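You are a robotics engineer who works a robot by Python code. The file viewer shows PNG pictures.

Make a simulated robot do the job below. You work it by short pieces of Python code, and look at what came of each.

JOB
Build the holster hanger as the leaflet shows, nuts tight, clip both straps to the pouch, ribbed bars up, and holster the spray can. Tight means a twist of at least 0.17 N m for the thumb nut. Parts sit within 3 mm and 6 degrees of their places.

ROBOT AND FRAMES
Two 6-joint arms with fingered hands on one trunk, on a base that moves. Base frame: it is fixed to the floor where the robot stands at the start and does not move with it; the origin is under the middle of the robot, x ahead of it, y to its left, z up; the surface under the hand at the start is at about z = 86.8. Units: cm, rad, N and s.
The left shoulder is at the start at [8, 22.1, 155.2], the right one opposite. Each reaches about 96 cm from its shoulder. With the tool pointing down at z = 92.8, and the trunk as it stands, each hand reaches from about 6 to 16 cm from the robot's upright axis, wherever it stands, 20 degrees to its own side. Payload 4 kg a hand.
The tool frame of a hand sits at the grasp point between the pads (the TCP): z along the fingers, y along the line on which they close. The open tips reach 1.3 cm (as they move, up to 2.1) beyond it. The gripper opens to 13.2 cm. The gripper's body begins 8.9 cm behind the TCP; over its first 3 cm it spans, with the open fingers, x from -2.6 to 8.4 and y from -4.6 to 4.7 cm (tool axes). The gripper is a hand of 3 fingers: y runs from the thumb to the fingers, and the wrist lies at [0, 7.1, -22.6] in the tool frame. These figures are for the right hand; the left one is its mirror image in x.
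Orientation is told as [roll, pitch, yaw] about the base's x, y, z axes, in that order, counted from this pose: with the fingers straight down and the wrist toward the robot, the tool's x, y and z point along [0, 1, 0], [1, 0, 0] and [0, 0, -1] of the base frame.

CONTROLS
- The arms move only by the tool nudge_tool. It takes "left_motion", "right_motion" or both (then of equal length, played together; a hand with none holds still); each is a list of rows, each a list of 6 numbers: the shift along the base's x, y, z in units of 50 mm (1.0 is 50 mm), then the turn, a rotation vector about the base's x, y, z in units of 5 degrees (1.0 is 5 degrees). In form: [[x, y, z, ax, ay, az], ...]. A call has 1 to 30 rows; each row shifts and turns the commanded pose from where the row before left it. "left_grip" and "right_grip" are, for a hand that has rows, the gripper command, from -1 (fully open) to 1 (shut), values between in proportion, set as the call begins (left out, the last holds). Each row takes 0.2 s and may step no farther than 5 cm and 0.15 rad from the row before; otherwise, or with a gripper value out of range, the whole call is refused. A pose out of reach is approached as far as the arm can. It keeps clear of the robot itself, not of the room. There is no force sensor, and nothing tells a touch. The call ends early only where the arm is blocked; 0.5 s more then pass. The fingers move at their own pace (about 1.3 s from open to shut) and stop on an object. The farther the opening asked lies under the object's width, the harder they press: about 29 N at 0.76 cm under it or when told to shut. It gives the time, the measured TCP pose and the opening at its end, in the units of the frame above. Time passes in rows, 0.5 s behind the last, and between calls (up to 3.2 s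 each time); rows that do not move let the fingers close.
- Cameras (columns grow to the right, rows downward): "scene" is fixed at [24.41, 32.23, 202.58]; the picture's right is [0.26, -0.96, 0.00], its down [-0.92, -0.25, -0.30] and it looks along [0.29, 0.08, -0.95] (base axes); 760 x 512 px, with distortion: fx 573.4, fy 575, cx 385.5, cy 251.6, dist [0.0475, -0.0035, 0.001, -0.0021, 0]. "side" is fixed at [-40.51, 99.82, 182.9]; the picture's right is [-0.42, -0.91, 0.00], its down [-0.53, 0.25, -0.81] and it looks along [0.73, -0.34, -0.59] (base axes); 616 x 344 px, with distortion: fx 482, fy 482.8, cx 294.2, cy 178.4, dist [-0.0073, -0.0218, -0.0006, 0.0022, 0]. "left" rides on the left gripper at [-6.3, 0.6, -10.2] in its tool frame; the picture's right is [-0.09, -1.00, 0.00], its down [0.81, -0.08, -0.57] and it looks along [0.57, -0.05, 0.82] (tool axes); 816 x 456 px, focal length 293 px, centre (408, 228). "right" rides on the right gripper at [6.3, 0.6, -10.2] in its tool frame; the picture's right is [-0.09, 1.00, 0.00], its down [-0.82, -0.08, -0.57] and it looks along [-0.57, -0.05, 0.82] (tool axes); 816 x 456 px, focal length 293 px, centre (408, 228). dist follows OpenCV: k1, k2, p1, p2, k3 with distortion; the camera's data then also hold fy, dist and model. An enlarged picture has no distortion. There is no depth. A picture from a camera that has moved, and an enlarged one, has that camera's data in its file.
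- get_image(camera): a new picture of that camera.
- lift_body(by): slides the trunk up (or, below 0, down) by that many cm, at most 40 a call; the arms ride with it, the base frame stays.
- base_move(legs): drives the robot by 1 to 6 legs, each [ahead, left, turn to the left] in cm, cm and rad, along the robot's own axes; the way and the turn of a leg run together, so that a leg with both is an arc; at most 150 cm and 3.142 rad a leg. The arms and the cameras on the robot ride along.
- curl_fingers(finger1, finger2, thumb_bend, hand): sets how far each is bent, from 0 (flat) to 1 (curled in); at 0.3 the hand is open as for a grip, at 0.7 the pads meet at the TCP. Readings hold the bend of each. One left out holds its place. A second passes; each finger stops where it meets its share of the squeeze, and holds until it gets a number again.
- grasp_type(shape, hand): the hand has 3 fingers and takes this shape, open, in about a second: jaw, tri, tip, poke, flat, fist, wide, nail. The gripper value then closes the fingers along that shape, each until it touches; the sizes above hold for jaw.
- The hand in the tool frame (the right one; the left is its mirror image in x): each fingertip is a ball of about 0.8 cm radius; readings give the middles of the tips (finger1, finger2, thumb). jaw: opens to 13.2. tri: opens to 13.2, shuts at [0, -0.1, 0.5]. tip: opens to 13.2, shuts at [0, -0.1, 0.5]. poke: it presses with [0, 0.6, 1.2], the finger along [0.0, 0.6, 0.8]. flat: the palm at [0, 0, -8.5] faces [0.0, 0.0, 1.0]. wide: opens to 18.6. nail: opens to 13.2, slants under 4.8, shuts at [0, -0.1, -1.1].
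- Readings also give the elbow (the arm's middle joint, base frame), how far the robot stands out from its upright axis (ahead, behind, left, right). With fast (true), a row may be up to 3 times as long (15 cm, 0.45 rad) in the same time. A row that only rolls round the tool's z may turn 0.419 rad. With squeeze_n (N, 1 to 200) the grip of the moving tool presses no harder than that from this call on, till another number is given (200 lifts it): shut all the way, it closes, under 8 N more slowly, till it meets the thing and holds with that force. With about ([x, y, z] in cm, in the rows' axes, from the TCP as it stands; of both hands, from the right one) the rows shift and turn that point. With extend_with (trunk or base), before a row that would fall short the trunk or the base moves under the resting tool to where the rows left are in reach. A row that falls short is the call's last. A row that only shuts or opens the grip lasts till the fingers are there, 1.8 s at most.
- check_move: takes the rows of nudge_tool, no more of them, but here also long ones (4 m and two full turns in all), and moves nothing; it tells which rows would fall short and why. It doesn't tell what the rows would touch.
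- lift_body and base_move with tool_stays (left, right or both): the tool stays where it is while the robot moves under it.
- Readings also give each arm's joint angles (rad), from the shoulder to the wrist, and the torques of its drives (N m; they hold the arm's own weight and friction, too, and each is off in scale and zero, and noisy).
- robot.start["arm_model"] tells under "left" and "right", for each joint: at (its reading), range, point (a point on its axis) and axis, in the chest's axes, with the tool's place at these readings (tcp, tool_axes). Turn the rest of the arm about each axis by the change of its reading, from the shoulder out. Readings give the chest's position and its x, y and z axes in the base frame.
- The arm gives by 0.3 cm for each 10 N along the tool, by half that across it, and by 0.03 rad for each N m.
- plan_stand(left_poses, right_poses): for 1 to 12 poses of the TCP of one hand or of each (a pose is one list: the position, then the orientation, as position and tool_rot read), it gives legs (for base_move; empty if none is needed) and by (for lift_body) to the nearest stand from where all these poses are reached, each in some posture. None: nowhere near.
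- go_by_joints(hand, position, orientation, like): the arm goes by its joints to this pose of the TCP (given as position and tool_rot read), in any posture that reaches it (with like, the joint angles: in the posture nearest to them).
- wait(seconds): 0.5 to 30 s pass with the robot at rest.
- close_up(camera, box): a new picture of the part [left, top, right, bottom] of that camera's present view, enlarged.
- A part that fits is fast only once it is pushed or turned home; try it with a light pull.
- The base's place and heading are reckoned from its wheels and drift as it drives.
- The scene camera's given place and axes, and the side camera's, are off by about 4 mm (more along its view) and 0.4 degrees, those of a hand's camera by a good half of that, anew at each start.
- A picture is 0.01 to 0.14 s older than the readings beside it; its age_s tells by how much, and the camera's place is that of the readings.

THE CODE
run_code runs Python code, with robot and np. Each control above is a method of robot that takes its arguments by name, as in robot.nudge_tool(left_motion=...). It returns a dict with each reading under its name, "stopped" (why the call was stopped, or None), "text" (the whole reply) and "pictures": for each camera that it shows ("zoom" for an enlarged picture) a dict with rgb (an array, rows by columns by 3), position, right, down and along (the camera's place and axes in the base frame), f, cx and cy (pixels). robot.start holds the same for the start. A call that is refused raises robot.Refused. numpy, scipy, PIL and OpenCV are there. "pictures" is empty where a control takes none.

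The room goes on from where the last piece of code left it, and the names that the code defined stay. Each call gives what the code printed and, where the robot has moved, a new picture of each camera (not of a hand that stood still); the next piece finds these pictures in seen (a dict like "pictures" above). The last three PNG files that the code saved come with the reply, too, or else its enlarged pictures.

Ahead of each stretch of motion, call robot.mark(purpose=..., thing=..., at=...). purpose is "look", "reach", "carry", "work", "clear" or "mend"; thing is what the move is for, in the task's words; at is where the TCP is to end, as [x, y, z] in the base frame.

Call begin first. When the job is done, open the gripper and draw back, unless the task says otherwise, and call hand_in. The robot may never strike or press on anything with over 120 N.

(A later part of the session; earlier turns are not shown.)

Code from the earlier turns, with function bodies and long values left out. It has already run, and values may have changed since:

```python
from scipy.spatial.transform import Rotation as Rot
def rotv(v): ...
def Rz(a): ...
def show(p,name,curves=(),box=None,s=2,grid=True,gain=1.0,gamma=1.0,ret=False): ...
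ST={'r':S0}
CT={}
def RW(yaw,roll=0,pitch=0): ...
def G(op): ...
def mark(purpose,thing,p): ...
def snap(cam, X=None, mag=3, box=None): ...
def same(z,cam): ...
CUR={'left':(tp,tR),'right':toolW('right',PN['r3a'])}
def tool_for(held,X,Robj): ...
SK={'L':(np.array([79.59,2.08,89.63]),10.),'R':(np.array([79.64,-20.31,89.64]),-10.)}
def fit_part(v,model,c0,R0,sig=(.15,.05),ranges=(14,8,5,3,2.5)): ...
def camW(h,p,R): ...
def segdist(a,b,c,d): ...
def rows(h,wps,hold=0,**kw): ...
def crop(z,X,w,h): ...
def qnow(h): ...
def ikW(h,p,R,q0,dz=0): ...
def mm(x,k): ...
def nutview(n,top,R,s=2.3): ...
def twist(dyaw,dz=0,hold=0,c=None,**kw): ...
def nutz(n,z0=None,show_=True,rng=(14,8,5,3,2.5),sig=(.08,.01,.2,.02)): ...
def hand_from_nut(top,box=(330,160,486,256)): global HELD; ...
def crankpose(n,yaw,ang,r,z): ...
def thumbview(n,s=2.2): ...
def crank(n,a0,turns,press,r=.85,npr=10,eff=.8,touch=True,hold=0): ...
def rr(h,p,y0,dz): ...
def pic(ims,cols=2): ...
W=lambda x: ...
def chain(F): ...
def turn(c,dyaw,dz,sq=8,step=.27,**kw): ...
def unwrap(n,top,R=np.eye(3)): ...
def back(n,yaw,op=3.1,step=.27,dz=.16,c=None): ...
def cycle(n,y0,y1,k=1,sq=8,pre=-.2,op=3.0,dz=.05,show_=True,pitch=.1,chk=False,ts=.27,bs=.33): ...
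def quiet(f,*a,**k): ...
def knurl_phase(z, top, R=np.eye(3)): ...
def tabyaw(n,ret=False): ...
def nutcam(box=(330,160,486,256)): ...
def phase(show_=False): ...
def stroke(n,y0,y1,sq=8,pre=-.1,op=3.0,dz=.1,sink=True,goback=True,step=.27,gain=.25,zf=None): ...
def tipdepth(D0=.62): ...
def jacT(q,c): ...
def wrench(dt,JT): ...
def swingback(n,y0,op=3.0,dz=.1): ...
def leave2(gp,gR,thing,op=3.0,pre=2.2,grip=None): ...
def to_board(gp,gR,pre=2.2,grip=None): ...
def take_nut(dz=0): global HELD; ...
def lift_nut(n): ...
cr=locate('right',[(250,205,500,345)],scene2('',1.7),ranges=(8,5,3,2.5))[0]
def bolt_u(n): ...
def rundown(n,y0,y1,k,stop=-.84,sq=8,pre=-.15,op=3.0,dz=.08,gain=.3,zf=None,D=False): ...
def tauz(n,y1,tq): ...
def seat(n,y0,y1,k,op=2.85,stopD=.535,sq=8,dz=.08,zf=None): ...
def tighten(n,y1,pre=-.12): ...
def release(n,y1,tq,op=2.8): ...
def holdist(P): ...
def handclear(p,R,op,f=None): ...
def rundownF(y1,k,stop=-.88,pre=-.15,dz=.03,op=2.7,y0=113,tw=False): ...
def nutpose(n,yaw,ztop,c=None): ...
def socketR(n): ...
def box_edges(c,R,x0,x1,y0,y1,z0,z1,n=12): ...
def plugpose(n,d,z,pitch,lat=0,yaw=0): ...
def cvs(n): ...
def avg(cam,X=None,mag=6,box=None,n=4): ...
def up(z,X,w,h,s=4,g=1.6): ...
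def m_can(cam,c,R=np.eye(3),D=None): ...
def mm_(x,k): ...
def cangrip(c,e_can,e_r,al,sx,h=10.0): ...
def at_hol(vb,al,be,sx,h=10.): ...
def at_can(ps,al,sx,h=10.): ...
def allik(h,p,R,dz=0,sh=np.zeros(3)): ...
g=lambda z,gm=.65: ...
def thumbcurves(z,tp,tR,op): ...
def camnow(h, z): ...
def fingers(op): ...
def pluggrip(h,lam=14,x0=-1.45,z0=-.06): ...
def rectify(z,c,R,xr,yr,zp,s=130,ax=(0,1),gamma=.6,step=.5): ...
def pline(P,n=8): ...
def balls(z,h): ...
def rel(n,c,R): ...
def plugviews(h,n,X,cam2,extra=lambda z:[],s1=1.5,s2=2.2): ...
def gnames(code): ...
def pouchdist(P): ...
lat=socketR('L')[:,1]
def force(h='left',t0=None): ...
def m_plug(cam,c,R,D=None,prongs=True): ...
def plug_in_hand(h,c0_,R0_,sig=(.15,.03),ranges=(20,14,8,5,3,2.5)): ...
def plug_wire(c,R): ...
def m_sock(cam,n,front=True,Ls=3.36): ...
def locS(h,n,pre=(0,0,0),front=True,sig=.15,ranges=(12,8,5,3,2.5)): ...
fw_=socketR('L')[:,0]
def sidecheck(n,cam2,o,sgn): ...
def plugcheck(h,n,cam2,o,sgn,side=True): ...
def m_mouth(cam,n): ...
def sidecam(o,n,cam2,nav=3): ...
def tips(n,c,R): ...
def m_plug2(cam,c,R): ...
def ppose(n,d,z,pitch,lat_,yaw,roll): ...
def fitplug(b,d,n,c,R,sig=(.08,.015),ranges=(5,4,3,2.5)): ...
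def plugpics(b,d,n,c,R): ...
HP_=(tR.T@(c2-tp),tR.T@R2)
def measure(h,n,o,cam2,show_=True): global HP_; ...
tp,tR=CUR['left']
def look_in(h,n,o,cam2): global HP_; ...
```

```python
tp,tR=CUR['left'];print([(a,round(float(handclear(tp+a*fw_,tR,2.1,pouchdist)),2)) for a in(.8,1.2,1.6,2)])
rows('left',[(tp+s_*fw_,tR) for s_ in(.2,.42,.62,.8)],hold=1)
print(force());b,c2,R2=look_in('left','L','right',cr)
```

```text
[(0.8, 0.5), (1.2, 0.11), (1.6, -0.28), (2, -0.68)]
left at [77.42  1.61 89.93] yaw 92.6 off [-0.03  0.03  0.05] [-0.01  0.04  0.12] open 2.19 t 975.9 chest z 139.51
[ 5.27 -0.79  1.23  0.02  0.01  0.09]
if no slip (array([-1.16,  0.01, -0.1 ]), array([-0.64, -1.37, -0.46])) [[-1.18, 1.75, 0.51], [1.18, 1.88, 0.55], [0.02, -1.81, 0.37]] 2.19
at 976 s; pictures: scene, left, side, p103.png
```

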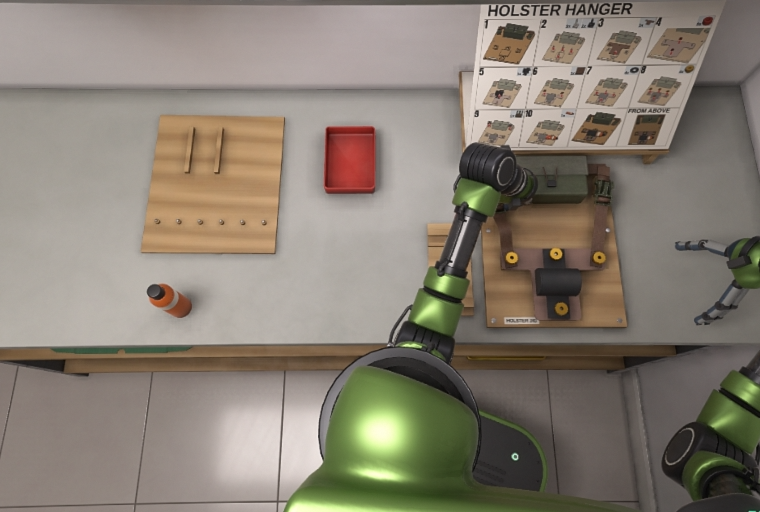

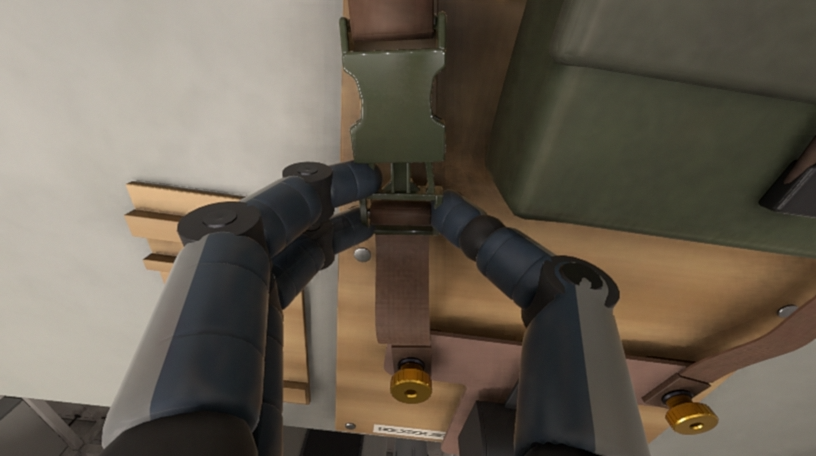

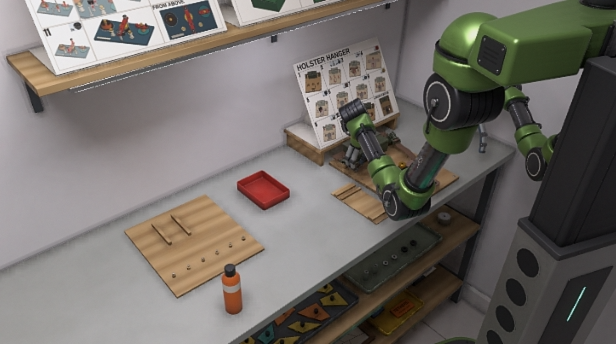

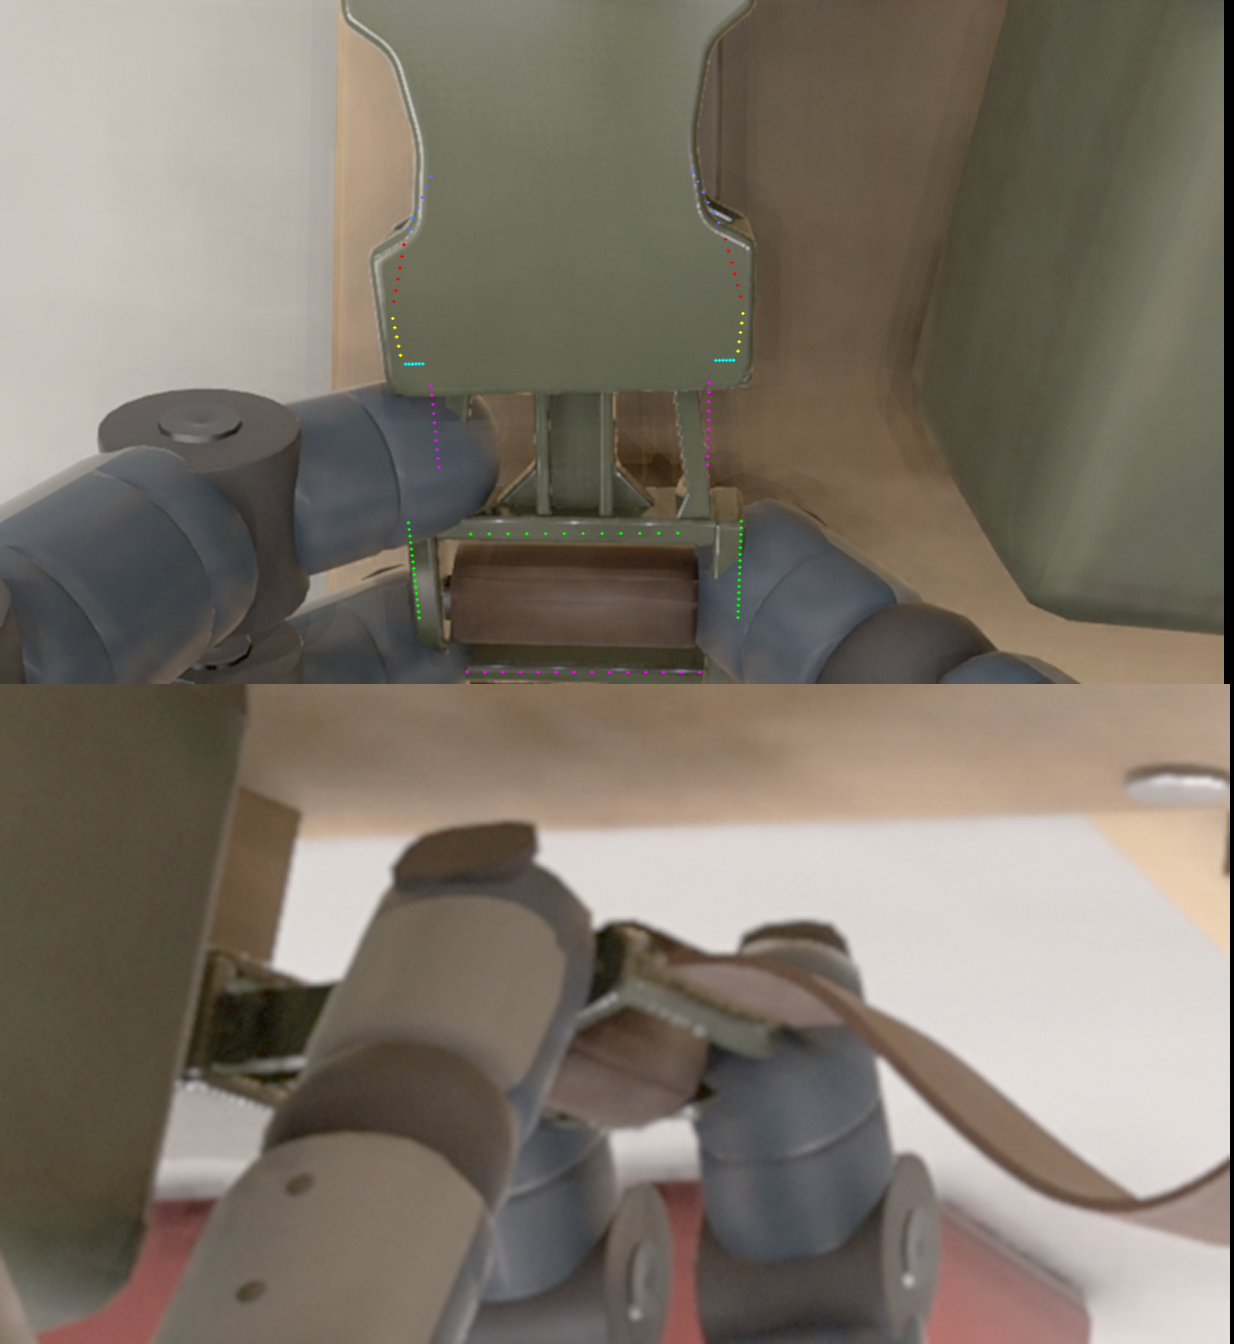

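```python
def pluggrip2(h,lam,xt,psi,z0=-.08):
    # thumb contact at plug x=xt; the hand is turned by psi so that its thumb side trails
    s=1 if h=='left' else -1;l_=np.radians(lam);z=np.array([np.sin(l_),0,-np.cos(l_)]);y=np.array([0,s,0.]);Rt=Rz(-s*np.radians(psi))@np.c_[np.cross(y,z),y,z]
    o=np.array([xt,-s*2.29,z0])-Rt@[0,-2.29,.40];return -Rt.T@o,Rt.T
for lam,xt,psi in[(14,-1.75,5),(14,-1.8,4),(14,-1.9,6),(17,-1.85,6),(17,-1.8,5),(20,-1.8,6),(12,-2.0,7)]:
    g_=pluggrip2('left',lam,xt,psi);c,R=plugpose('L',0,0,0);p,Rt=tool_for(g_,c,R)
    print(lam,xt,psi,round(float(handclear(p,Rt,2.8,pouchdist)),2),[(R.T@(p+Rt@np.array(F_)-c)).round(2) for F_ in[[-1.2,2.2,.48],[1.2,2.2,.48],[0,-2.29,.4]]])
b,c2,R2=plug_in_hand('left',c2-.1*fw_,R2,sig=(.08,.005),ranges=(6,4,3,2.5));print(rel('L',c2,R2))
```

```text
14 -1.75 5 0.01 [array([-0.18,  2.08,  0.13]), array([-2.5 ,  2.28, -0.45]), array([-1.75, -2.29, -0.08])]
14 -1.8 4 0.04 [array([-0.31,  2.11,  0.13]), array([-2.63,  2.27, -0.45]), array([-1.8 , -2.29, -0.08])]
14 -1.9 6 0.15 [array([-0.25,  2.05,  0.13]), array([-2.57,  2.3 , -0.45]), array([-1.9 , -2.29, -0.08])]
17 -1.85 6 0.15 [array([-0.22,  2.05,  0.19]), array([-2.5 ,  2.29, -0.51]), array([-1.85, -2.29, -0.08])]
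17 -1.8 5 0.1 [array([-0.24,  2.08,  0.19]), array([-2.53,  2.28, -0.51]), array([-1.8 , -2.29, -0.08])]
20 -1.8 6 0.14 [array([-0.18,  2.05,  0.26]), array([-2.42,  2.29, -0.57]), array([-1.8 , -2.29, -0.08])]
12 -2.0 7 0.22 [array([-0.27,  2.02,  0.09]), array([-2.6 ,  2.31, -0.41]), array([-2.  , -2.29, -0.08])]
fit ['45/124 med 0.51']
part at [78.36  1.88 89.61] rot [-0.6  1.3  9.2] moved [0.   0.01 0.08]
tips in plug frame [array([ 0.48,  1.48, -0.19]), array([-1.83,  1.9 , -0.43]), array([-1.13, -1.91, -0.34])]
(array([-1.25,  0.02, -0.02]), array([-0.78, -1.37, -0.54]))
at 976 s; pictures: 1888_zoom.png
```

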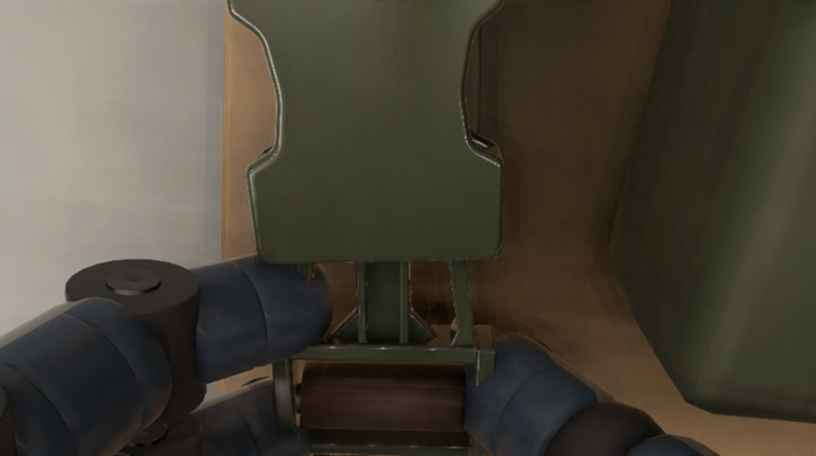

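```python
g_=pluggrip2('left',9,-2.45,7,-.17);c,R=plugpose('L',0,0,0);p,Rt=tool_for(g_,c,R)
print(round(float(handclear(p,Rt,2.8,pouchdist)),2),[(R.T@(p+Rt@np.array(F_)-c)).round(2) for F_ in[[-1.2,2.2,.48],[1.2,2.2,.48],[0,-2.29,.4]]])
tp,tR=CUR['left'];p,Rt=tool_for(g_,*plugpose('L',-1.25,0,0));print(p-tp,np.degrees(Rot.from_matrix(Rt@tR.T).as_rotvec()))
mid=lambda s_:(tp+(p-tp)*s_,rotv(s_*Rot.from_matrix(Rt@tR.T).as_rotvec())@tR)
mark('reach','left strap plug: hold it further back',p)
r=rows('left',[(tp-.05*fw_,tR),(tp-.05*fw_,tR),mid(.35),mid(.75),mid(1)],hold=2,grip={'left':G(3.9)},sq=12)
print(r['left_fingertips'],force())
quiet(locS,'left','L');b,c2,R2=plug_in_hand('left',*plugpose('L',-1.25,0,0),sig=(.08,.01),ranges=(10,8,6,4,3,2.5));print(rel('L',c2,R2))
d=same(snap('right',SK['L'][0]+[-1.5,0,0],6),cr)
pic([show(b,None,m_plug(b,c2,R2),s=1.5,grid=False,gamma=.6),show(d,None,balls(d,'left'),s=3,box=(250,110,660,330),grid=False,gamma=.55)],1)
```

```text
0.59 [array([-0.71,  2.02, -0.06]), array([-3.07,  2.31, -0.44]), array([-2.45, -2.29, -0.17])]
[-1.3  -0.14  0.1 ] [-2.05 -5.42  0.39]
left at [76.2   1.59 90.02] yaw 93.0 off [0.04 0.12 0.16] [ 0.03 -0.62 -0.04] open 3.85 t 978.1 chest z 139.38
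[[-1.18, 2.88, 0.48], [1.21, 2.75, 0.54], [0.03, -2.78, 0.41]] [ 0.79 -0.48 -0.82  0.   -0.02  0.09]
fit ['72/124 med 0.47']
part at [78.41  1.92 89.75] rot [-0.2  0.6  9.5] moved [0.05 0.05 0.12]
tips in plug frame [array([-0.61,  2.69, -0.06]), array([-2.96,  2.83, -0.53]), array([-2.45, -2.79, -0.24])]
(array([-1.19,  0.04,  0.12]), array([-0.5 , -0.65, -0.11]))
at 978 s; pictures: scene, left, side, p104.png
```

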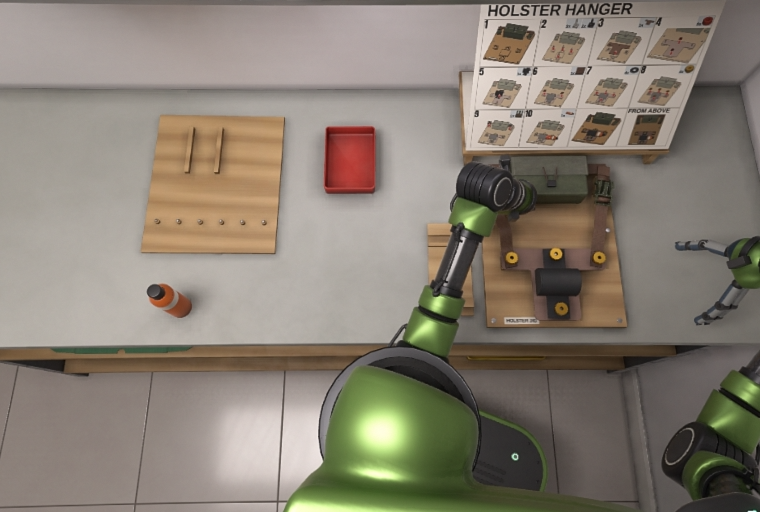

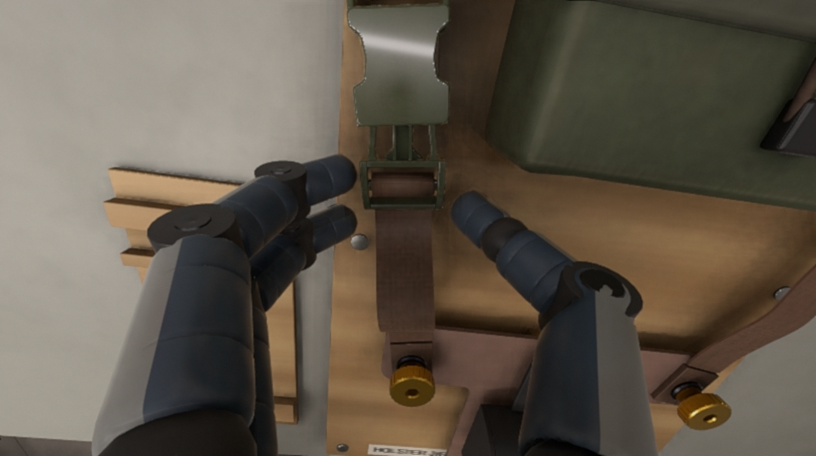

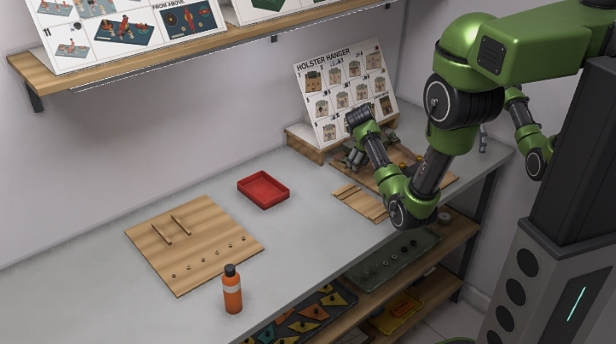

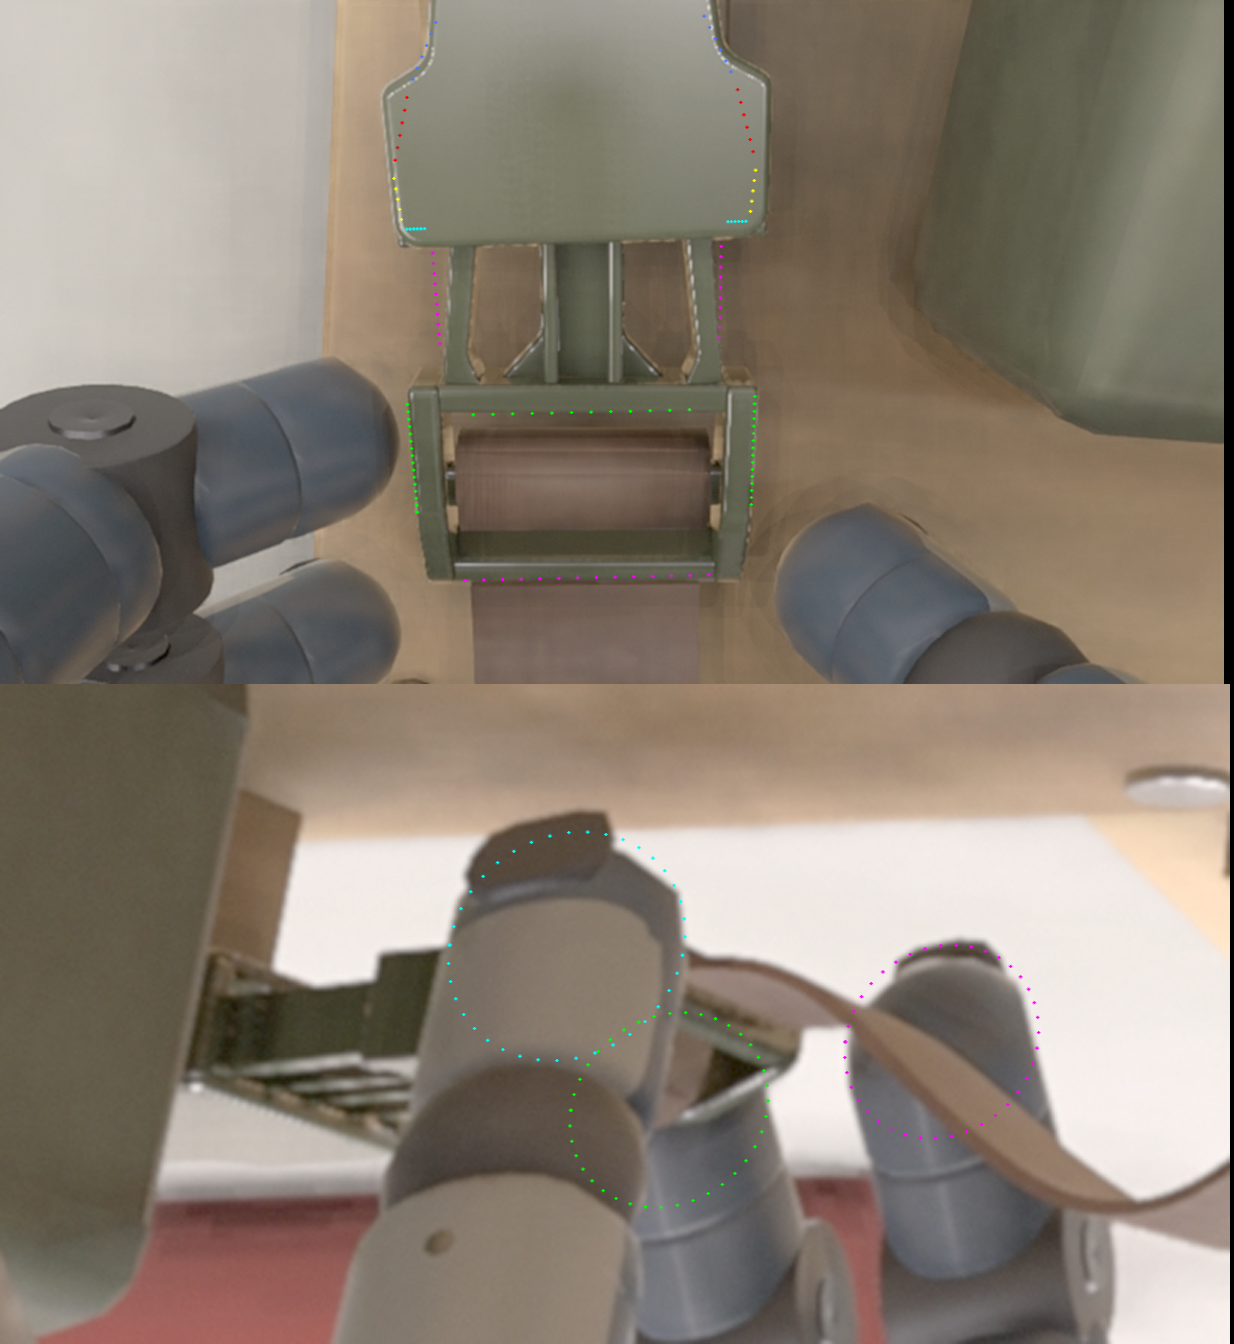

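```python
tp,tR=CUR['left'];TQ0=np.array(ST['r']['left_joint torques']);tp=tp+.03*lat
mark('work','push the left plug home',tp+1.3*fw_)
r=rows('left',[(tp+s_*fw_,tR) for s_ in(0,0,.2,.45,.7,.95,1.15,1.3)],hold=1,grip={'left':G(2.65)},sq=12)
print(r['left_fingertips'],force())
quiet(locS,'left','L');b,c2,R2=plug_in_hand('left',*plugpose('L',-.1,0,0),sig=(.08,.01),ranges=(10,8,6,4,3,2.5));print(rel('L',c2,R2))
d=same(snap('right',SK['L'][0]+[-1.5,0,0],6),cr)
pic([show(b,None,[],s=1.5,grid=False,gamma=.6),show(d,None,[],s=3,box=(250,110,660,330),grid=False,gamma=.55)],1)
```

```text
left at [77.43  1.85 90.14] yaw 93.1 off [-0.12  0.07  0.17] [ 0.01 -0.39  0.14] open 2.83 t 980.9 chest z 139.38
[[-1.22, 2.38, 0.47], [1.12, 1.78, 0.43], [-0.02, -2.22, 0.26]] [ 2.46  0.21  0.26  0.    0.01 -0.12]
fit ['46/124 med 1.08']
part at [79.57  2.03 89.66] rot [ 0.1 -0.  10.6] moved [ 0.08 -0.03  0.03]
tips in plug frame [array([-0.52,  2.37,  0.07]), array([-2.89,  2.08, -0.26]), array([-2.32, -2.03,  0.08])]
(array([-0.02, -0.04,  0.03]), array([0.57, 0.03, 0.09]))
at 981 s; pictures: scene, left, side, p105.png
```

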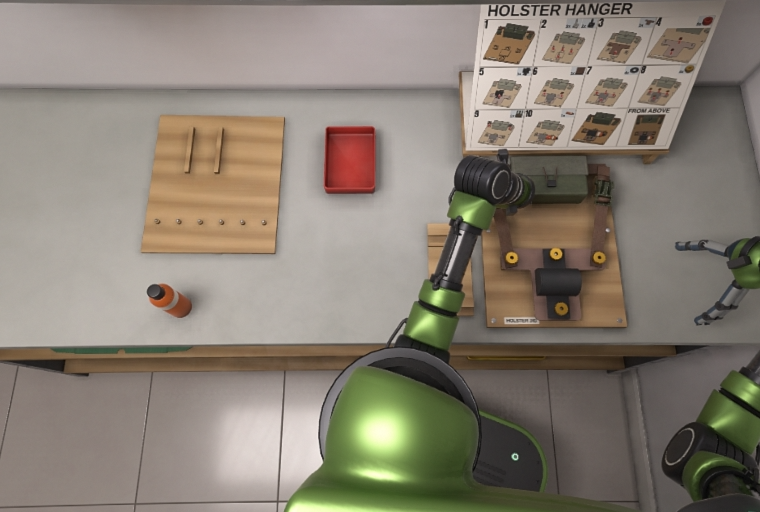

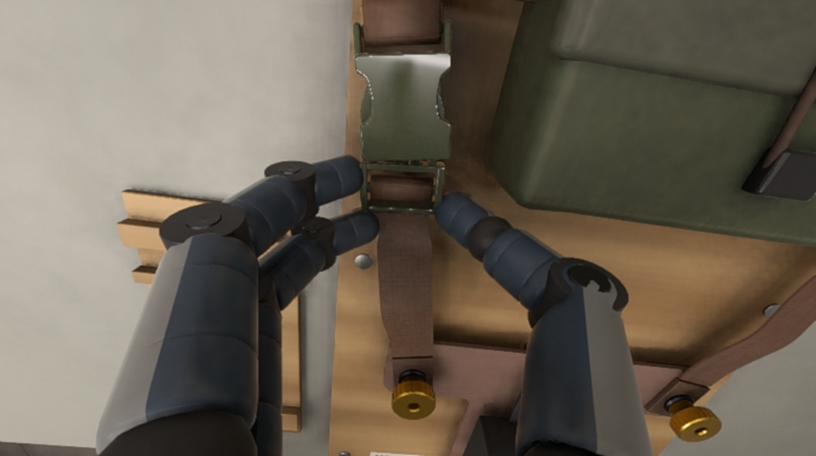

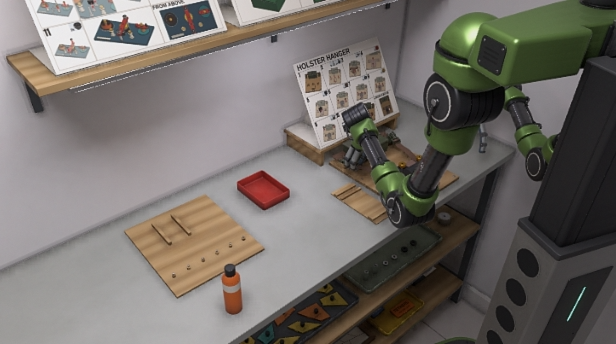

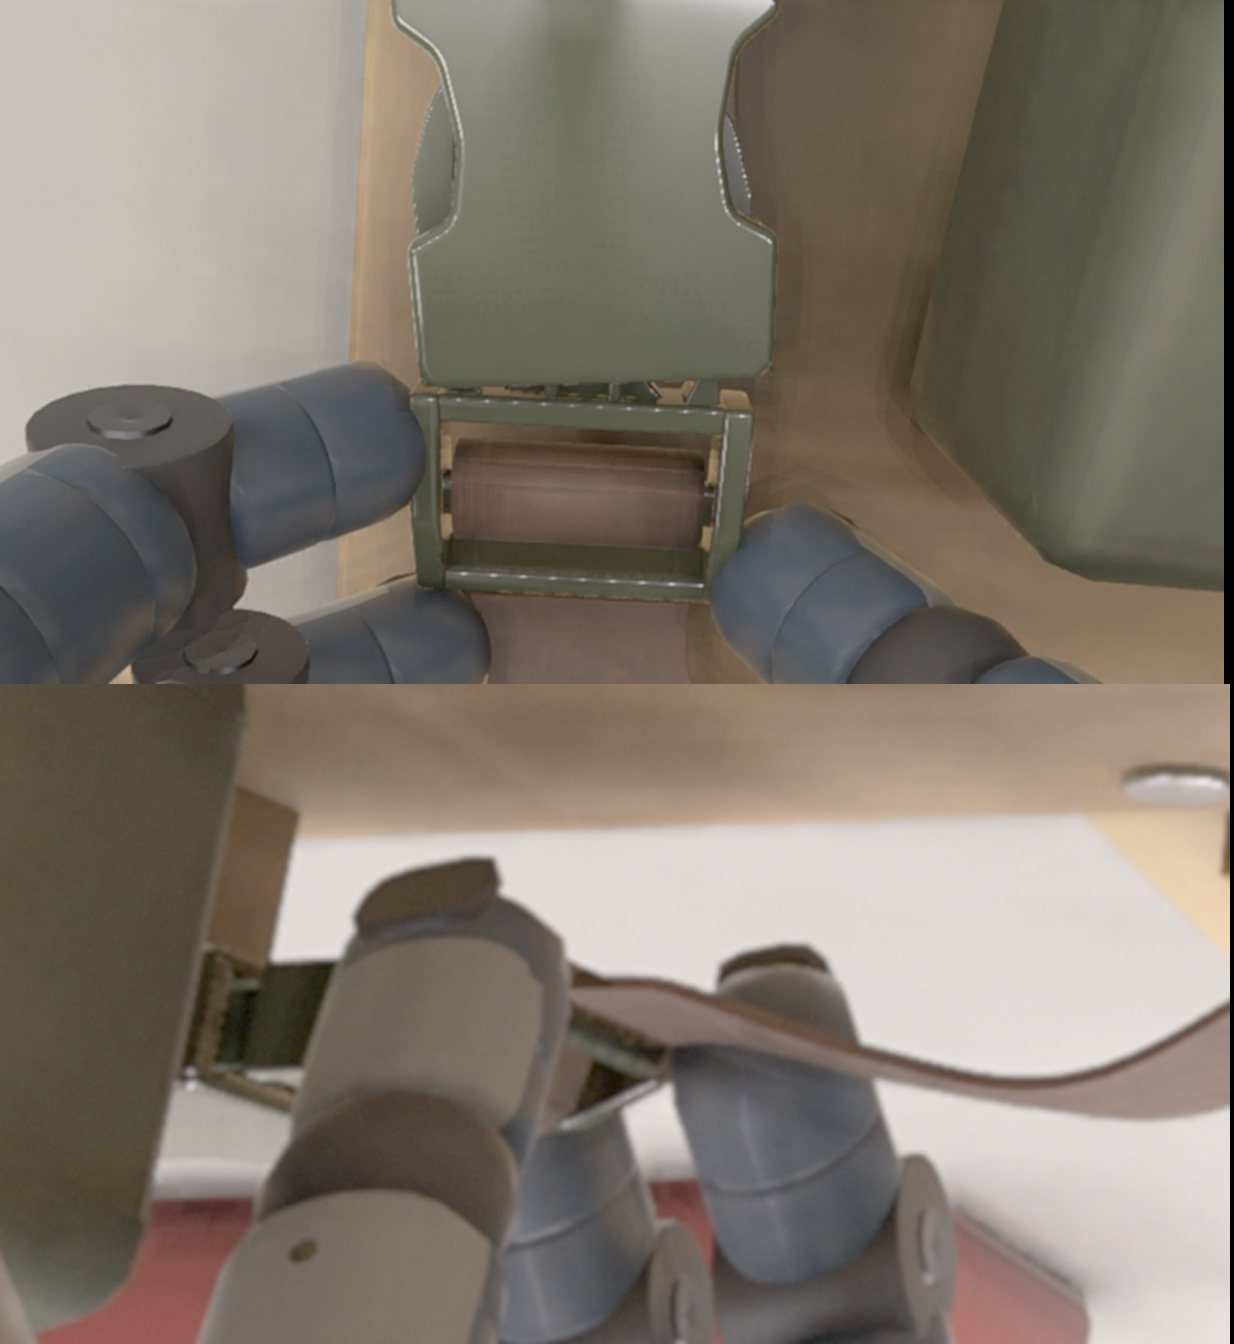

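```python
tp,tR=CUR['left']
r=rows('left',[(tp+.1*fw_-.14*lat+[0,0,-.05],tR),(tp+.2*fw_-.25*lat+[0,0,-.1],tR),(tp+.3*fw_-.27*lat+[0,0,-.1],tR)],hold=1)
print(r['left_fingertips'],force())
quiet(locS,'left','L');b=camnow('left',snap('left',box=[290,65,530,235]))
print(handclear(*CUR['left'],2.7,pouchdist))
pic([show(b,None,m_plug(b,*plugpose('L',0,0,0)),s=1.8,grid=False,gamma=.6)],1)
```

```text
left at [77.76  1.62 90.05] yaw 93.4 off [-0.07  0.01  0.15] [ 0.07 -0.23  0.24] open 2.87 t 981.9 chest z 139.49
[[-1.19, 2.49, 0.63], [1.12, 1.78, 0.43], [-0.02, -2.22, 0.26]] [ 5.58 -0.77  0.16  0.01  0.02 -0.17]
0.19195016857597458
at 982 s; pictures: scene, left, side, p106.png
```

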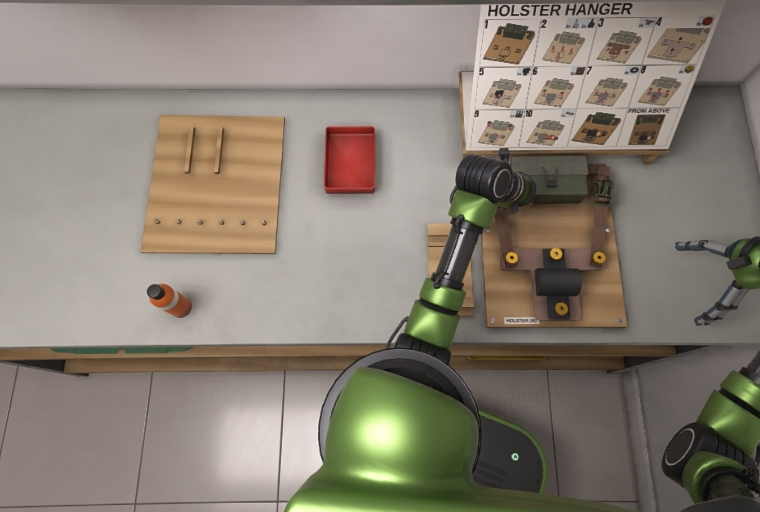

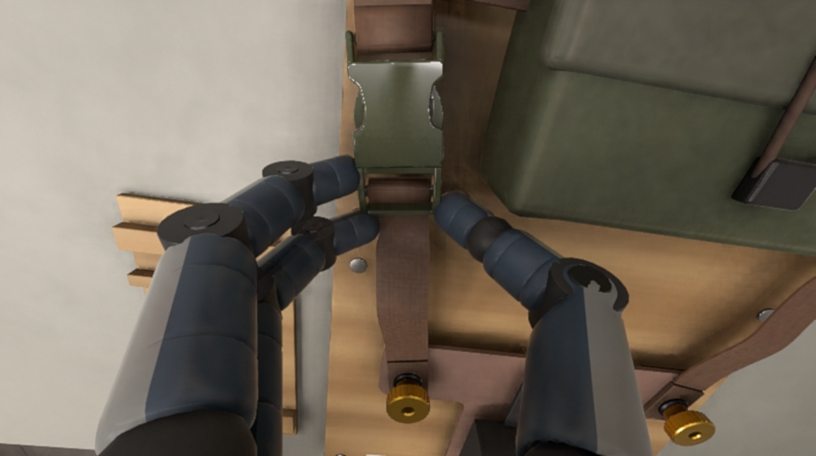

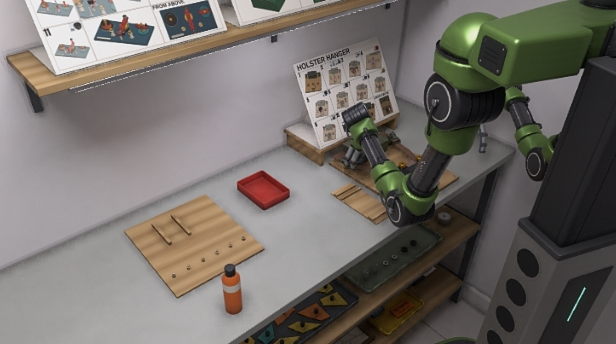

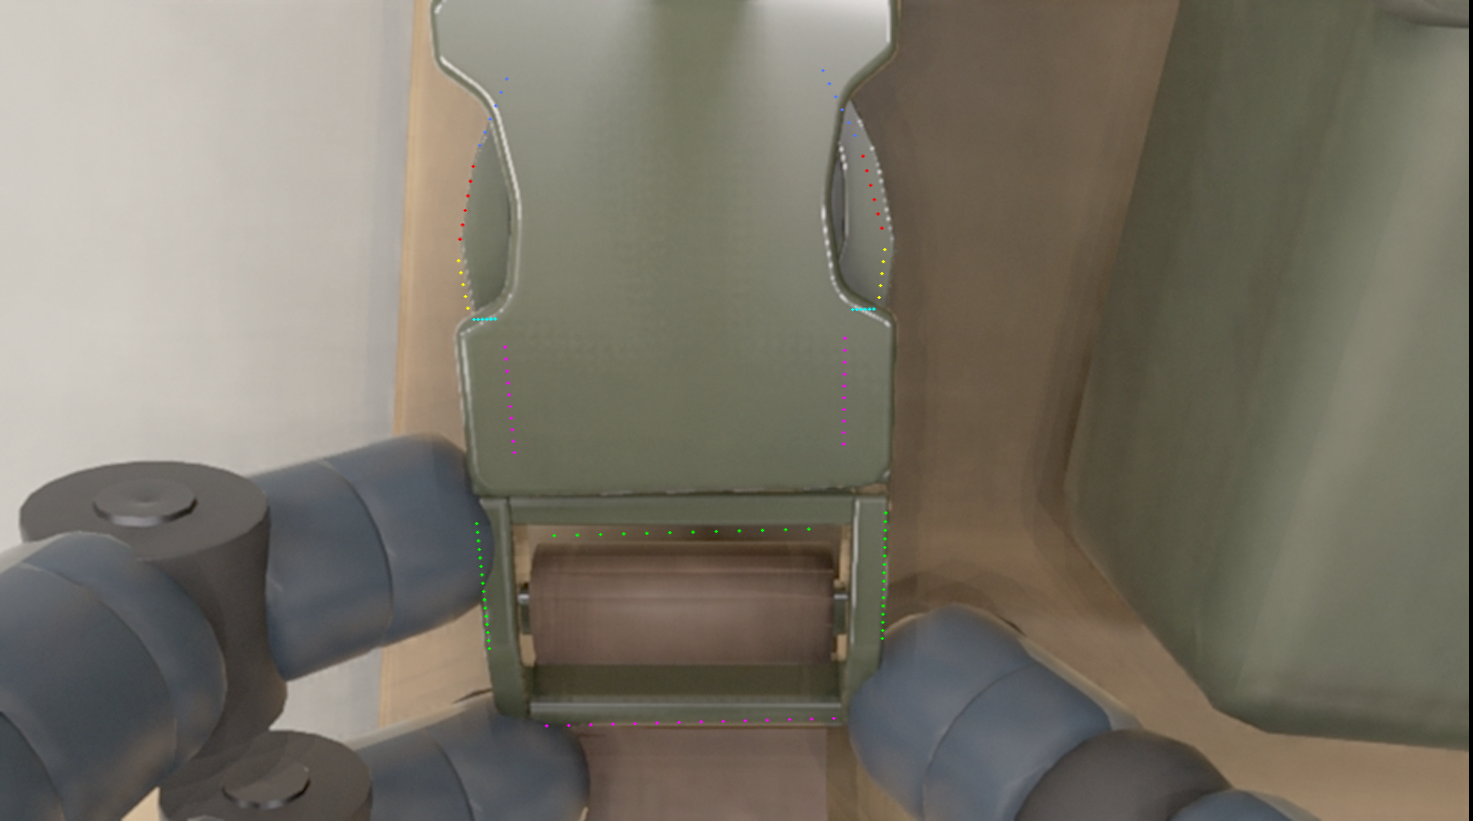

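```python
print(cr['position'],CT['left'][0],qnow('left'),qnow('right'))
QC=allik('left',*at_can(240,20,1))[0][1];qL=qnow('left')
TG=SK['R'][0]+socketR('R')@[-1,0,0]
def fingers_block(p,R,cam,X,op):
    m=9
    for c,r in fingers(op):
        c=np.vstack([c,c[2]*[1,.8,1]+[0,0,-4]])
        for a,b_,r_ in zip(c,c[1:],(1.0,1.3,1.5)): m=min(m,segdist(p+R@a,p+R@b_,cam,X)-r_)
    return m
res=[]
for u_ in(58,62,66,70):
  for v_ in(12,18,24,30,36):
    for yw in range(110,200,15):
      for ln in(15,30,45):
        # lean the fingers toward the target
        dr=(TG-[u_,v_,0])[:2];dr/=np.linalg.norm(dr);R=rotv(np.radians(ln)*np.array([dr[1],-dr[0],0]))@RW(yw)
        low=min((R@np.array(f_))[2] for f_ in([1.2,7.4,.5],[-1.2,7.4,.5],[0,-7.5,.4]))
        p=np.array([u_,v_,max(91.5-low,92.5)]);cp_,cR_=camW('left',p,R);cR_=cR_ if abs(cR_[:,2]@R[:,2]-.82)<.05 else cR_.T
        v3_=cR_.T@(TG-cp_)
        if v3_[2]<=0: continue
        px_=v3_[:2]/v3_[2]*293
        if abs(px_[0])>330 or abs(px_[1])>185: continue
        az=np.degrees(np.arctan2(TG[0]-cp_[0],cp_[1]-TG[1]));el=np.degrees(np.arcsin((cp_[2]-TG[2])/np.linalg.norm(cp_-TG)))
        mouth=SK['R'][0]+socketR('R')@[0,1.62,0];ucorner=mouth[0]+(cp_[0]-mouth[0])*(-16.9-mouth[1])/(cp_[1]-mouth[1])
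        if ucorner>79.12 or az>36 or el>17: continue
        fb=min(fingers_block(p,R,cp_,TG+[k_,0,0],13.1) for k_ in(-3,0,2))
        if fb<.15: continue
        for seed in(qL,(qL+QC)/2,np.array([.3,.2,0,1.8,-.7,-1.5,-2.])):
            q,e,mg=ikW('left',p,R,seed)
            if e<1e-3 and mg>.15 and q[5]<-.4:
                res.append((np.abs(q-qL).sum()+np.abs(QC-q).sum(),u_,v_,p[2].round(1),yw,ln,round(az),round(el),round(np.linalg.norm(cp_-TG)),px_.round(),round(fb,1),round(mg,2),q));break
res.sort(key=lambda a:a[0]);print(np.abs(QC-qL).sum(),len(res))
for a in res[:16]: print(*[np.round(k_,2) for k_ in a])
```

```text
[ 61.07 -44.64  99.32] [ -6.35   0.62 -10.16] [ 0.01  0.19  0.    1.76  0.56 -1.5   2.02] [ 0.26  0.28  0.    1.67  0.74 -1.6   2.7 ]
6.574824381533907 12
9.7 58 18 97.0 140 45 22 13 54 [138. -72.] 2.0 0.25 [ 1.03 -0.56  0.    2.32  1.44 -1.52  2.03]
9.85 58 12 97.1 125 45 25 17 49 [ 157. -122.] 3.3 0.22 [ 0.73 -0.63  0.    2.34  1.45 -1.34  1.77]
9.91 58 12 97.1 140 45 26 15 49 [136. -83.] 2.4 0.2 [ 0.68 -0.68  0.    2.37  1.4  -1.14  1.97]
10.03 58 18 96.6 155 45 23 12 55 [110. -39.] 1.8 0.22 [ 1.01 -0.61  0.    2.35  1.35 -1.35  2.23]
10.32 58 24 94.4 185 45 24 7 61 [38. 11.] 4.4 0.25 [ 1.18 -0.54  0.    2.32  1.1  -1.34  2.7 ]
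10.38 58 18 95.8 170 45 25 10 55 [ 79. -14.] 2.5 0.2 [ 0.96 -0.66  0.    2.37  1.22 -1.17  2.46]
10.53 58 12 96.7 155 45 27 13 50 [111. -51.] 2.1 0.17 [ 0.6  -0.73  0.    2.39  1.29 -0.91  2.21]
10.8 58 18 94.7 185 45 26 8 55 [45.  5.] 4.0 0.18 [ 0.88 -0.69  0.    2.38  1.04 -1.01  2.75]
10.84 62 12 95.7 170 45 23 11 48 [ 71. -18.] 2.8 0.22 [ 0.5  -0.6   0.    2.34  0.99 -0.8   2.75]
11.37 58 12 96.0 170 45 28 11 50 [ 83. -24.] 2.4 0.16 [ 0.49 -0.76  0.    2.41  1.09 -0.68  2.57]
11.77 62 12 93.0 185 15 25 15 46 [ 71. 135.] 4.8 0.17 [ 0.01 -0.4   0.    2.39 -0.16 -1.18 -2.61]
12.63 62 12 93.9 185 30 25 12 48 [55. 63.] 4.4 0.16 [ 0.2  -0.53  0.    2.41  0.15 -0.89 -2.73]
at 982 s; pictures: none, as the robot has not moved
```

```python
res=[];mouth=SK['R'][0]+socketR('R')@[0,1.3,0]
for u_ in(60,64,68,72):
  for v_ in(12,18,24,30,36,44):
    for yw in range(110,230,15):
      for ln in(15,30,45,60):
        dr=(TG-[u_,v_,0])[:2];dr/=np.linalg.norm(dr);R=rotv(np.radians(ln)*np.array([dr[1],-dr[0],0]))@RW(yw)
        low=min((R@np.array(f_))[2] for f_ in([1.2,7.4,.5],[-1.2,7.4,.5],[0,-7.5,.4]))
        p=np.array([u_,v_,max(91.5-low,93)]);cp_,cR_=camW('left',p,R);cR_=cR_ if abs(cR_[:,2]@R[:,2]-.82)<.05 else cR_.T
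        v3_=cR_.T@(TG-cp_)
        if v3_[2]<=0: continue
        px_=v3_[:2]/v3_[2]*293
        if abs(px_[0])>330 or abs(px_[1])>185: continue
        az=np.degrees(np.arctan2(TG[0]-cp_[0],cp_[1]-TG[1]));el=np.degrees(np.arcsin((cp_[2]-TG[2])/np.linalg.norm(cp_-TG)))
        ucorner=mouth[0]+(cp_[0]-mouth[0])*(-16.56-mouth[1])/(cp_[1]-mouth[1])
        if ucorner>79.17 or az>36 or el>20: continue
        fb=min(fingers_block(p,R,cp_,TG+[k_,0,0],13.1) for k_ in(-3,0,2))
        if fb<.15: continue
        for seed in(qL,(qL+QC)/2,np.array([.3,.2,0,1.8,-.7,-1.5,-2.])):
            q,e,mg=ikW('left',p,R,seed)
            if e<1e-3 and mg>.12 and q[5]<-.4:
                res.append((np.abs(q-qL).sum()+np.abs(QC-q).sum(),u_,v_,p[2].round(1),yw,ln,round(az),round(el),round(np.linalg.norm(cp_-TG)),px_.round(),round(fb,1),round(mg,2),q));break
res.sort(key=lambda a:a[0]);print(len(res))
for a in res[:24]: print(*[np.round(k_,2) for k_ in a])
```

```text
184
8.47 64 12 95.7 110 30 16 20 44 [ 261. -127.] 3.1 0.32 [ 0.53 -0.3   0.    2.25  1.16 -1.51  1.96]
8.69 64 24 93.5 155 15 14 13 56 [177. 123.] 2.1 0.25 [ 0.7  -0.29  0.    2.31  0.69 -1.43  2.56]
8.72 60 36 93.2 170 15 16 10 69 [113. 160.] 3.8 0.29 [ 1.14 -0.25  0.    2.28  0.76 -1.6   2.48]
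8.75 64 12 95.7 125 30 16 18 45 [222. -63.] 0.9 0.28 [ 0.5  -0.35  0.    2.29  1.08 -1.33  2.17]
8.77 60 36 93.5 155 15 15 11 68 [191. 137.] 1.8 0.27 [ 1.17 -0.21  0.    2.24  0.89 -1.74  2.28]
8.81 60 36 93 185 15 18 10 69 [ 39. 171.] 5.5 0.25 [ 1.09 -0.28  0.    2.32  0.59 -1.49  2.72]
8.81 60 44 93 185 15 16 9 76 [ 29. 178.] 5.8 0.39 [ 1.28 -0.12  0.    2.17  0.68 -1.61  2.6 ]
8.87 60 30 93.6 155 15 17 12 62 [196. 127.] 1.7 0.23 [ 1.   -0.32  0.    2.34  0.83 -1.6   2.36]
8.9 60 44 93 200 15 17 9 76 [-46. 177.] 5.7 0.16 [ 1.23 -0.14  0.    2.21  0.5  -1.53  2.84]
8.93 60 12 95.7 110 30 21 20 45 [ 283. -158.] 4.0 0.21 [ 0.54 -0.45  0.    2.35  1.16 -1.48  1.87]
8.93 64 18 93.6 155 15 16 14 50 [181. 109.] 1.6 0.22 [ 0.46 -0.34  0.    2.35  0.55 -1.28  2.73]
8.97 60 30 93.2 170 15 18 11 63 [120. 152.] 3.6 0.2 [ 0.95 -0.37  0.    2.37  0.68 -1.46  2.59]
9.01 64 12 97.1 110 45 16 19 45 [ 156. -140.] 3.8 0.39 [ 0.66 -0.35  0.    2.18  1.46 -1.51  1.78]
9.03 64 18 97.1 125 45 14 15 52 [147. -91.] 2.4 0.42 [ 0.88 -0.31  0.    2.15  1.47 -1.58  2.02]
9.03 60 24 93.6 155 15 18 13 57 [202. 115.] 1.3 0.16 [ 0.77 -0.42  0.    2.4   0.73 -1.42  2.48]
9.06 64 12 97.2 125 45 17 17 46 [ 139. -100.] 2.8 0.35 [ 0.65 -0.4   0.    2.21  1.41 -1.34  1.98]
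9.07 60 12 95.7 125 30 22 18 46 [244. -85.] 1.9 0.18 [ 0.51 -0.5   0.    2.38  1.08 -1.29  2.08]
9.08 64 24 94.9 155 30 14 12 57 [131.  44.] 1.3 0.31 [ 0.9  -0.3   0.    2.25  1.02 -1.46  2.49]
9.09 60 18 95.7 125 30 19 16 51 [249. -68.] 1.4 0.23 [ 0.8  -0.43  0.    2.34  1.2  -1.57  2.02]
9.09 64 24 93.2 170 15 16 12 56 [105. 145.] 4.0 0.17 [ 0.65 -0.32  0.    2.34  0.5  -1.32  2.83]
9.27 64 18 96.8 140 45 15 13 52 [121. -56.] 2.0 0.37 [ 0.87 -0.36  0.    2.19  1.38 -1.43  2.22]
9.29 60 18 93.7 155 15 21 14 51 [209. 100.] 0.8 0.13 [ 0.47 -0.48  0.    2.44  0.56 -1.23  2.68]
9.32 60 24 95.7 125 30 17 14 57 [253. -54.] 1.0 0.21 [ 1.02 -0.32  0.    2.26  1.27 -1.79  2.01]
9.34 64 24 96.1 155 45 14 10 58 [ 92. -20.] 2.0 0.42 [ 1.04 -0.29  0.    2.15  1.3  -1.5   2.44]
at 982 s; pictures: none, as the robot has not moved
```

```python
for u_,v_,z_,yw,ln in[(62,13,93.8,110,30),(62,13,93.8,102,30),(63,11,93.8,105,35),(62,14,93.5,115,25),(62,14,94,108,38)]:
    dr=(TG-[u_,v_,0])[:2];dr/=np.linalg.norm(dr);R=rotv(np.radians(ln)*np.array([dr[1],-dr[0],0]))@RW(yw);p=np.array([u_,v_,z_])
    cp_,cR_=camW('left',p,R);cR_=cR_ if abs(cR_[:,2]@R[:,2]-.82)<.05 else cR_.T;v3_=cR_.T@(TG-cp_)
    print((u_,v_,z_,yw,ln),'cam',cp_,'px',(v3_[:2]/v3_[2]*293).round(),'el',np.degrees(np.arcsin((cp_[2]-TG[2])/np.linalg.norm(cp_-TG))).round(1),'ucorner',(mouth[0]+(cp_[0]-mouth[0])*(-16.56-mouth[1])/(cp_[1]-mouth[1])).round(2),'block',[round(min(fingers_block(p,R,cp_,TG+[k_,0,0],o_) for k_ in(-3,0,2)),1) for o_ in(4,7)],ikW('left',p,R,qL)[1:])
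zr=avg('scene',np.array([79,-20.3,90]),n=3)
cP,RP,m,x=fit_part([zr],m_plug,*plugpose('R',.08,1.05,19),sig=(.06,.015),ranges=(6,4,3,2.5));print(rel('R',cP,RP))
for lam,xt,psi in[(14,-1.75,5),(14,-1.85,5.5),(16,-1.9,6)]:
    g_=pluggrip2('right',lam,xt,psi,-.1);p,Rt=tool_for(g_,cP,RP);p2,R2_=tool_for(g_,*plugpose('R',0,0,0))
    print(lam,xt,psi,[round(float(handclear(p,Rt,o_,pouchdist)),2) for o_ in(2.8,3.35,3.6)],round(float(handclear(p2,R2_,2.8,pouchdist)),2),[(RP.T@(p+Rt@np.array(F_)-cP)).round(2) for F_ in[[1.2,2.2,.48],[-1.2,2.2,.48],[0,-2.29,.4]]])
pic([show(zr,None,m_plug(zr,cP,RP),s=4,box=crop(zr,cP,90,110),grid=False,gamma=.6)],1)
```

```text
(62, 13, 93.8, 110, 30) cam [ 65.47  20.31 102.66] px [ 296. -137.] el 17.0 ucorner 78.96 block [np.float64(3.8), np.float64(3.7)] (np.float64(1.545416363744492e-08), np.float64(0.31582882358158537))
(62, 13, 93.8, 102, 30) cam [ 65.74  19.59 103.1 ] px [ 317. -185.] el 17.9 ucorner 78.96 block [np.float64(4.6), np.float64(4.7)] (np.float64(1.419211717954678e-08), np.float64(0.3336536208759857))
(63, 11, 93.8, 105, 35) cam [ 66.3   18.56 102.51] px [ 258. -162.] el 17.6 ucorner 78.97 block [np.float64(4.2), np.float64(4.1)] (np.float64(9.133452594001141e-05), np.float64(0.3725083405962186))
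(62, 14, 93.5, 115, 25) cam [ 65.63  21.06 102.49] px [325. -97.] el 16.6 ucorner 78.99 block [np.float64(3.2), np.float64(3.0)] (np.float64(8.217131182037819e-05), np.float64(0.28880975343183346))
(62, 14, 94, 108, 38) cam [ 65.08  22.23 102.17] px [ 240. -150.] el 15.7 ucorner 78.98 block [np.float64(3.9), np.float64(3.8)] (np.float64(1.2925339376519108e-07), np.float64(0.3828335681527135))
fit ['67/124 med 0.61']
part at [ 79.66 -20.24  90.63] rot [ -1.5 -19.2 -11. ] moved [-0.06  0.09 -0.06]
(array([0.01, 0.08, 0.99]), array([-1.15, 19.18,  0.31]))
14 -1.75 5 [-0.09, -0.27, -0.35] -0.05 [array([-0.18, -2.08,  0.11]), array([-2.5 , -2.28, -0.47]), array([-1.75,  2.29, -0.1 ])]
14 -1.85 5.5 [-0.02, -0.2, -0.28] 0.05 [array([-0.24, -2.07,  0.11]), array([-2.56, -2.29, -0.47]), array([-1.85,  2.29, -0.1 ])]
16 -1.9 6 [0.02, -0.16, -0.25] 0.12 [array([-0.26, -2.05,  0.15]), array([-2.56, -2.29, -0.51]), array([-1.9 ,  2.29, -0.1 ])]
at 982 s; pictures: p107.png
```

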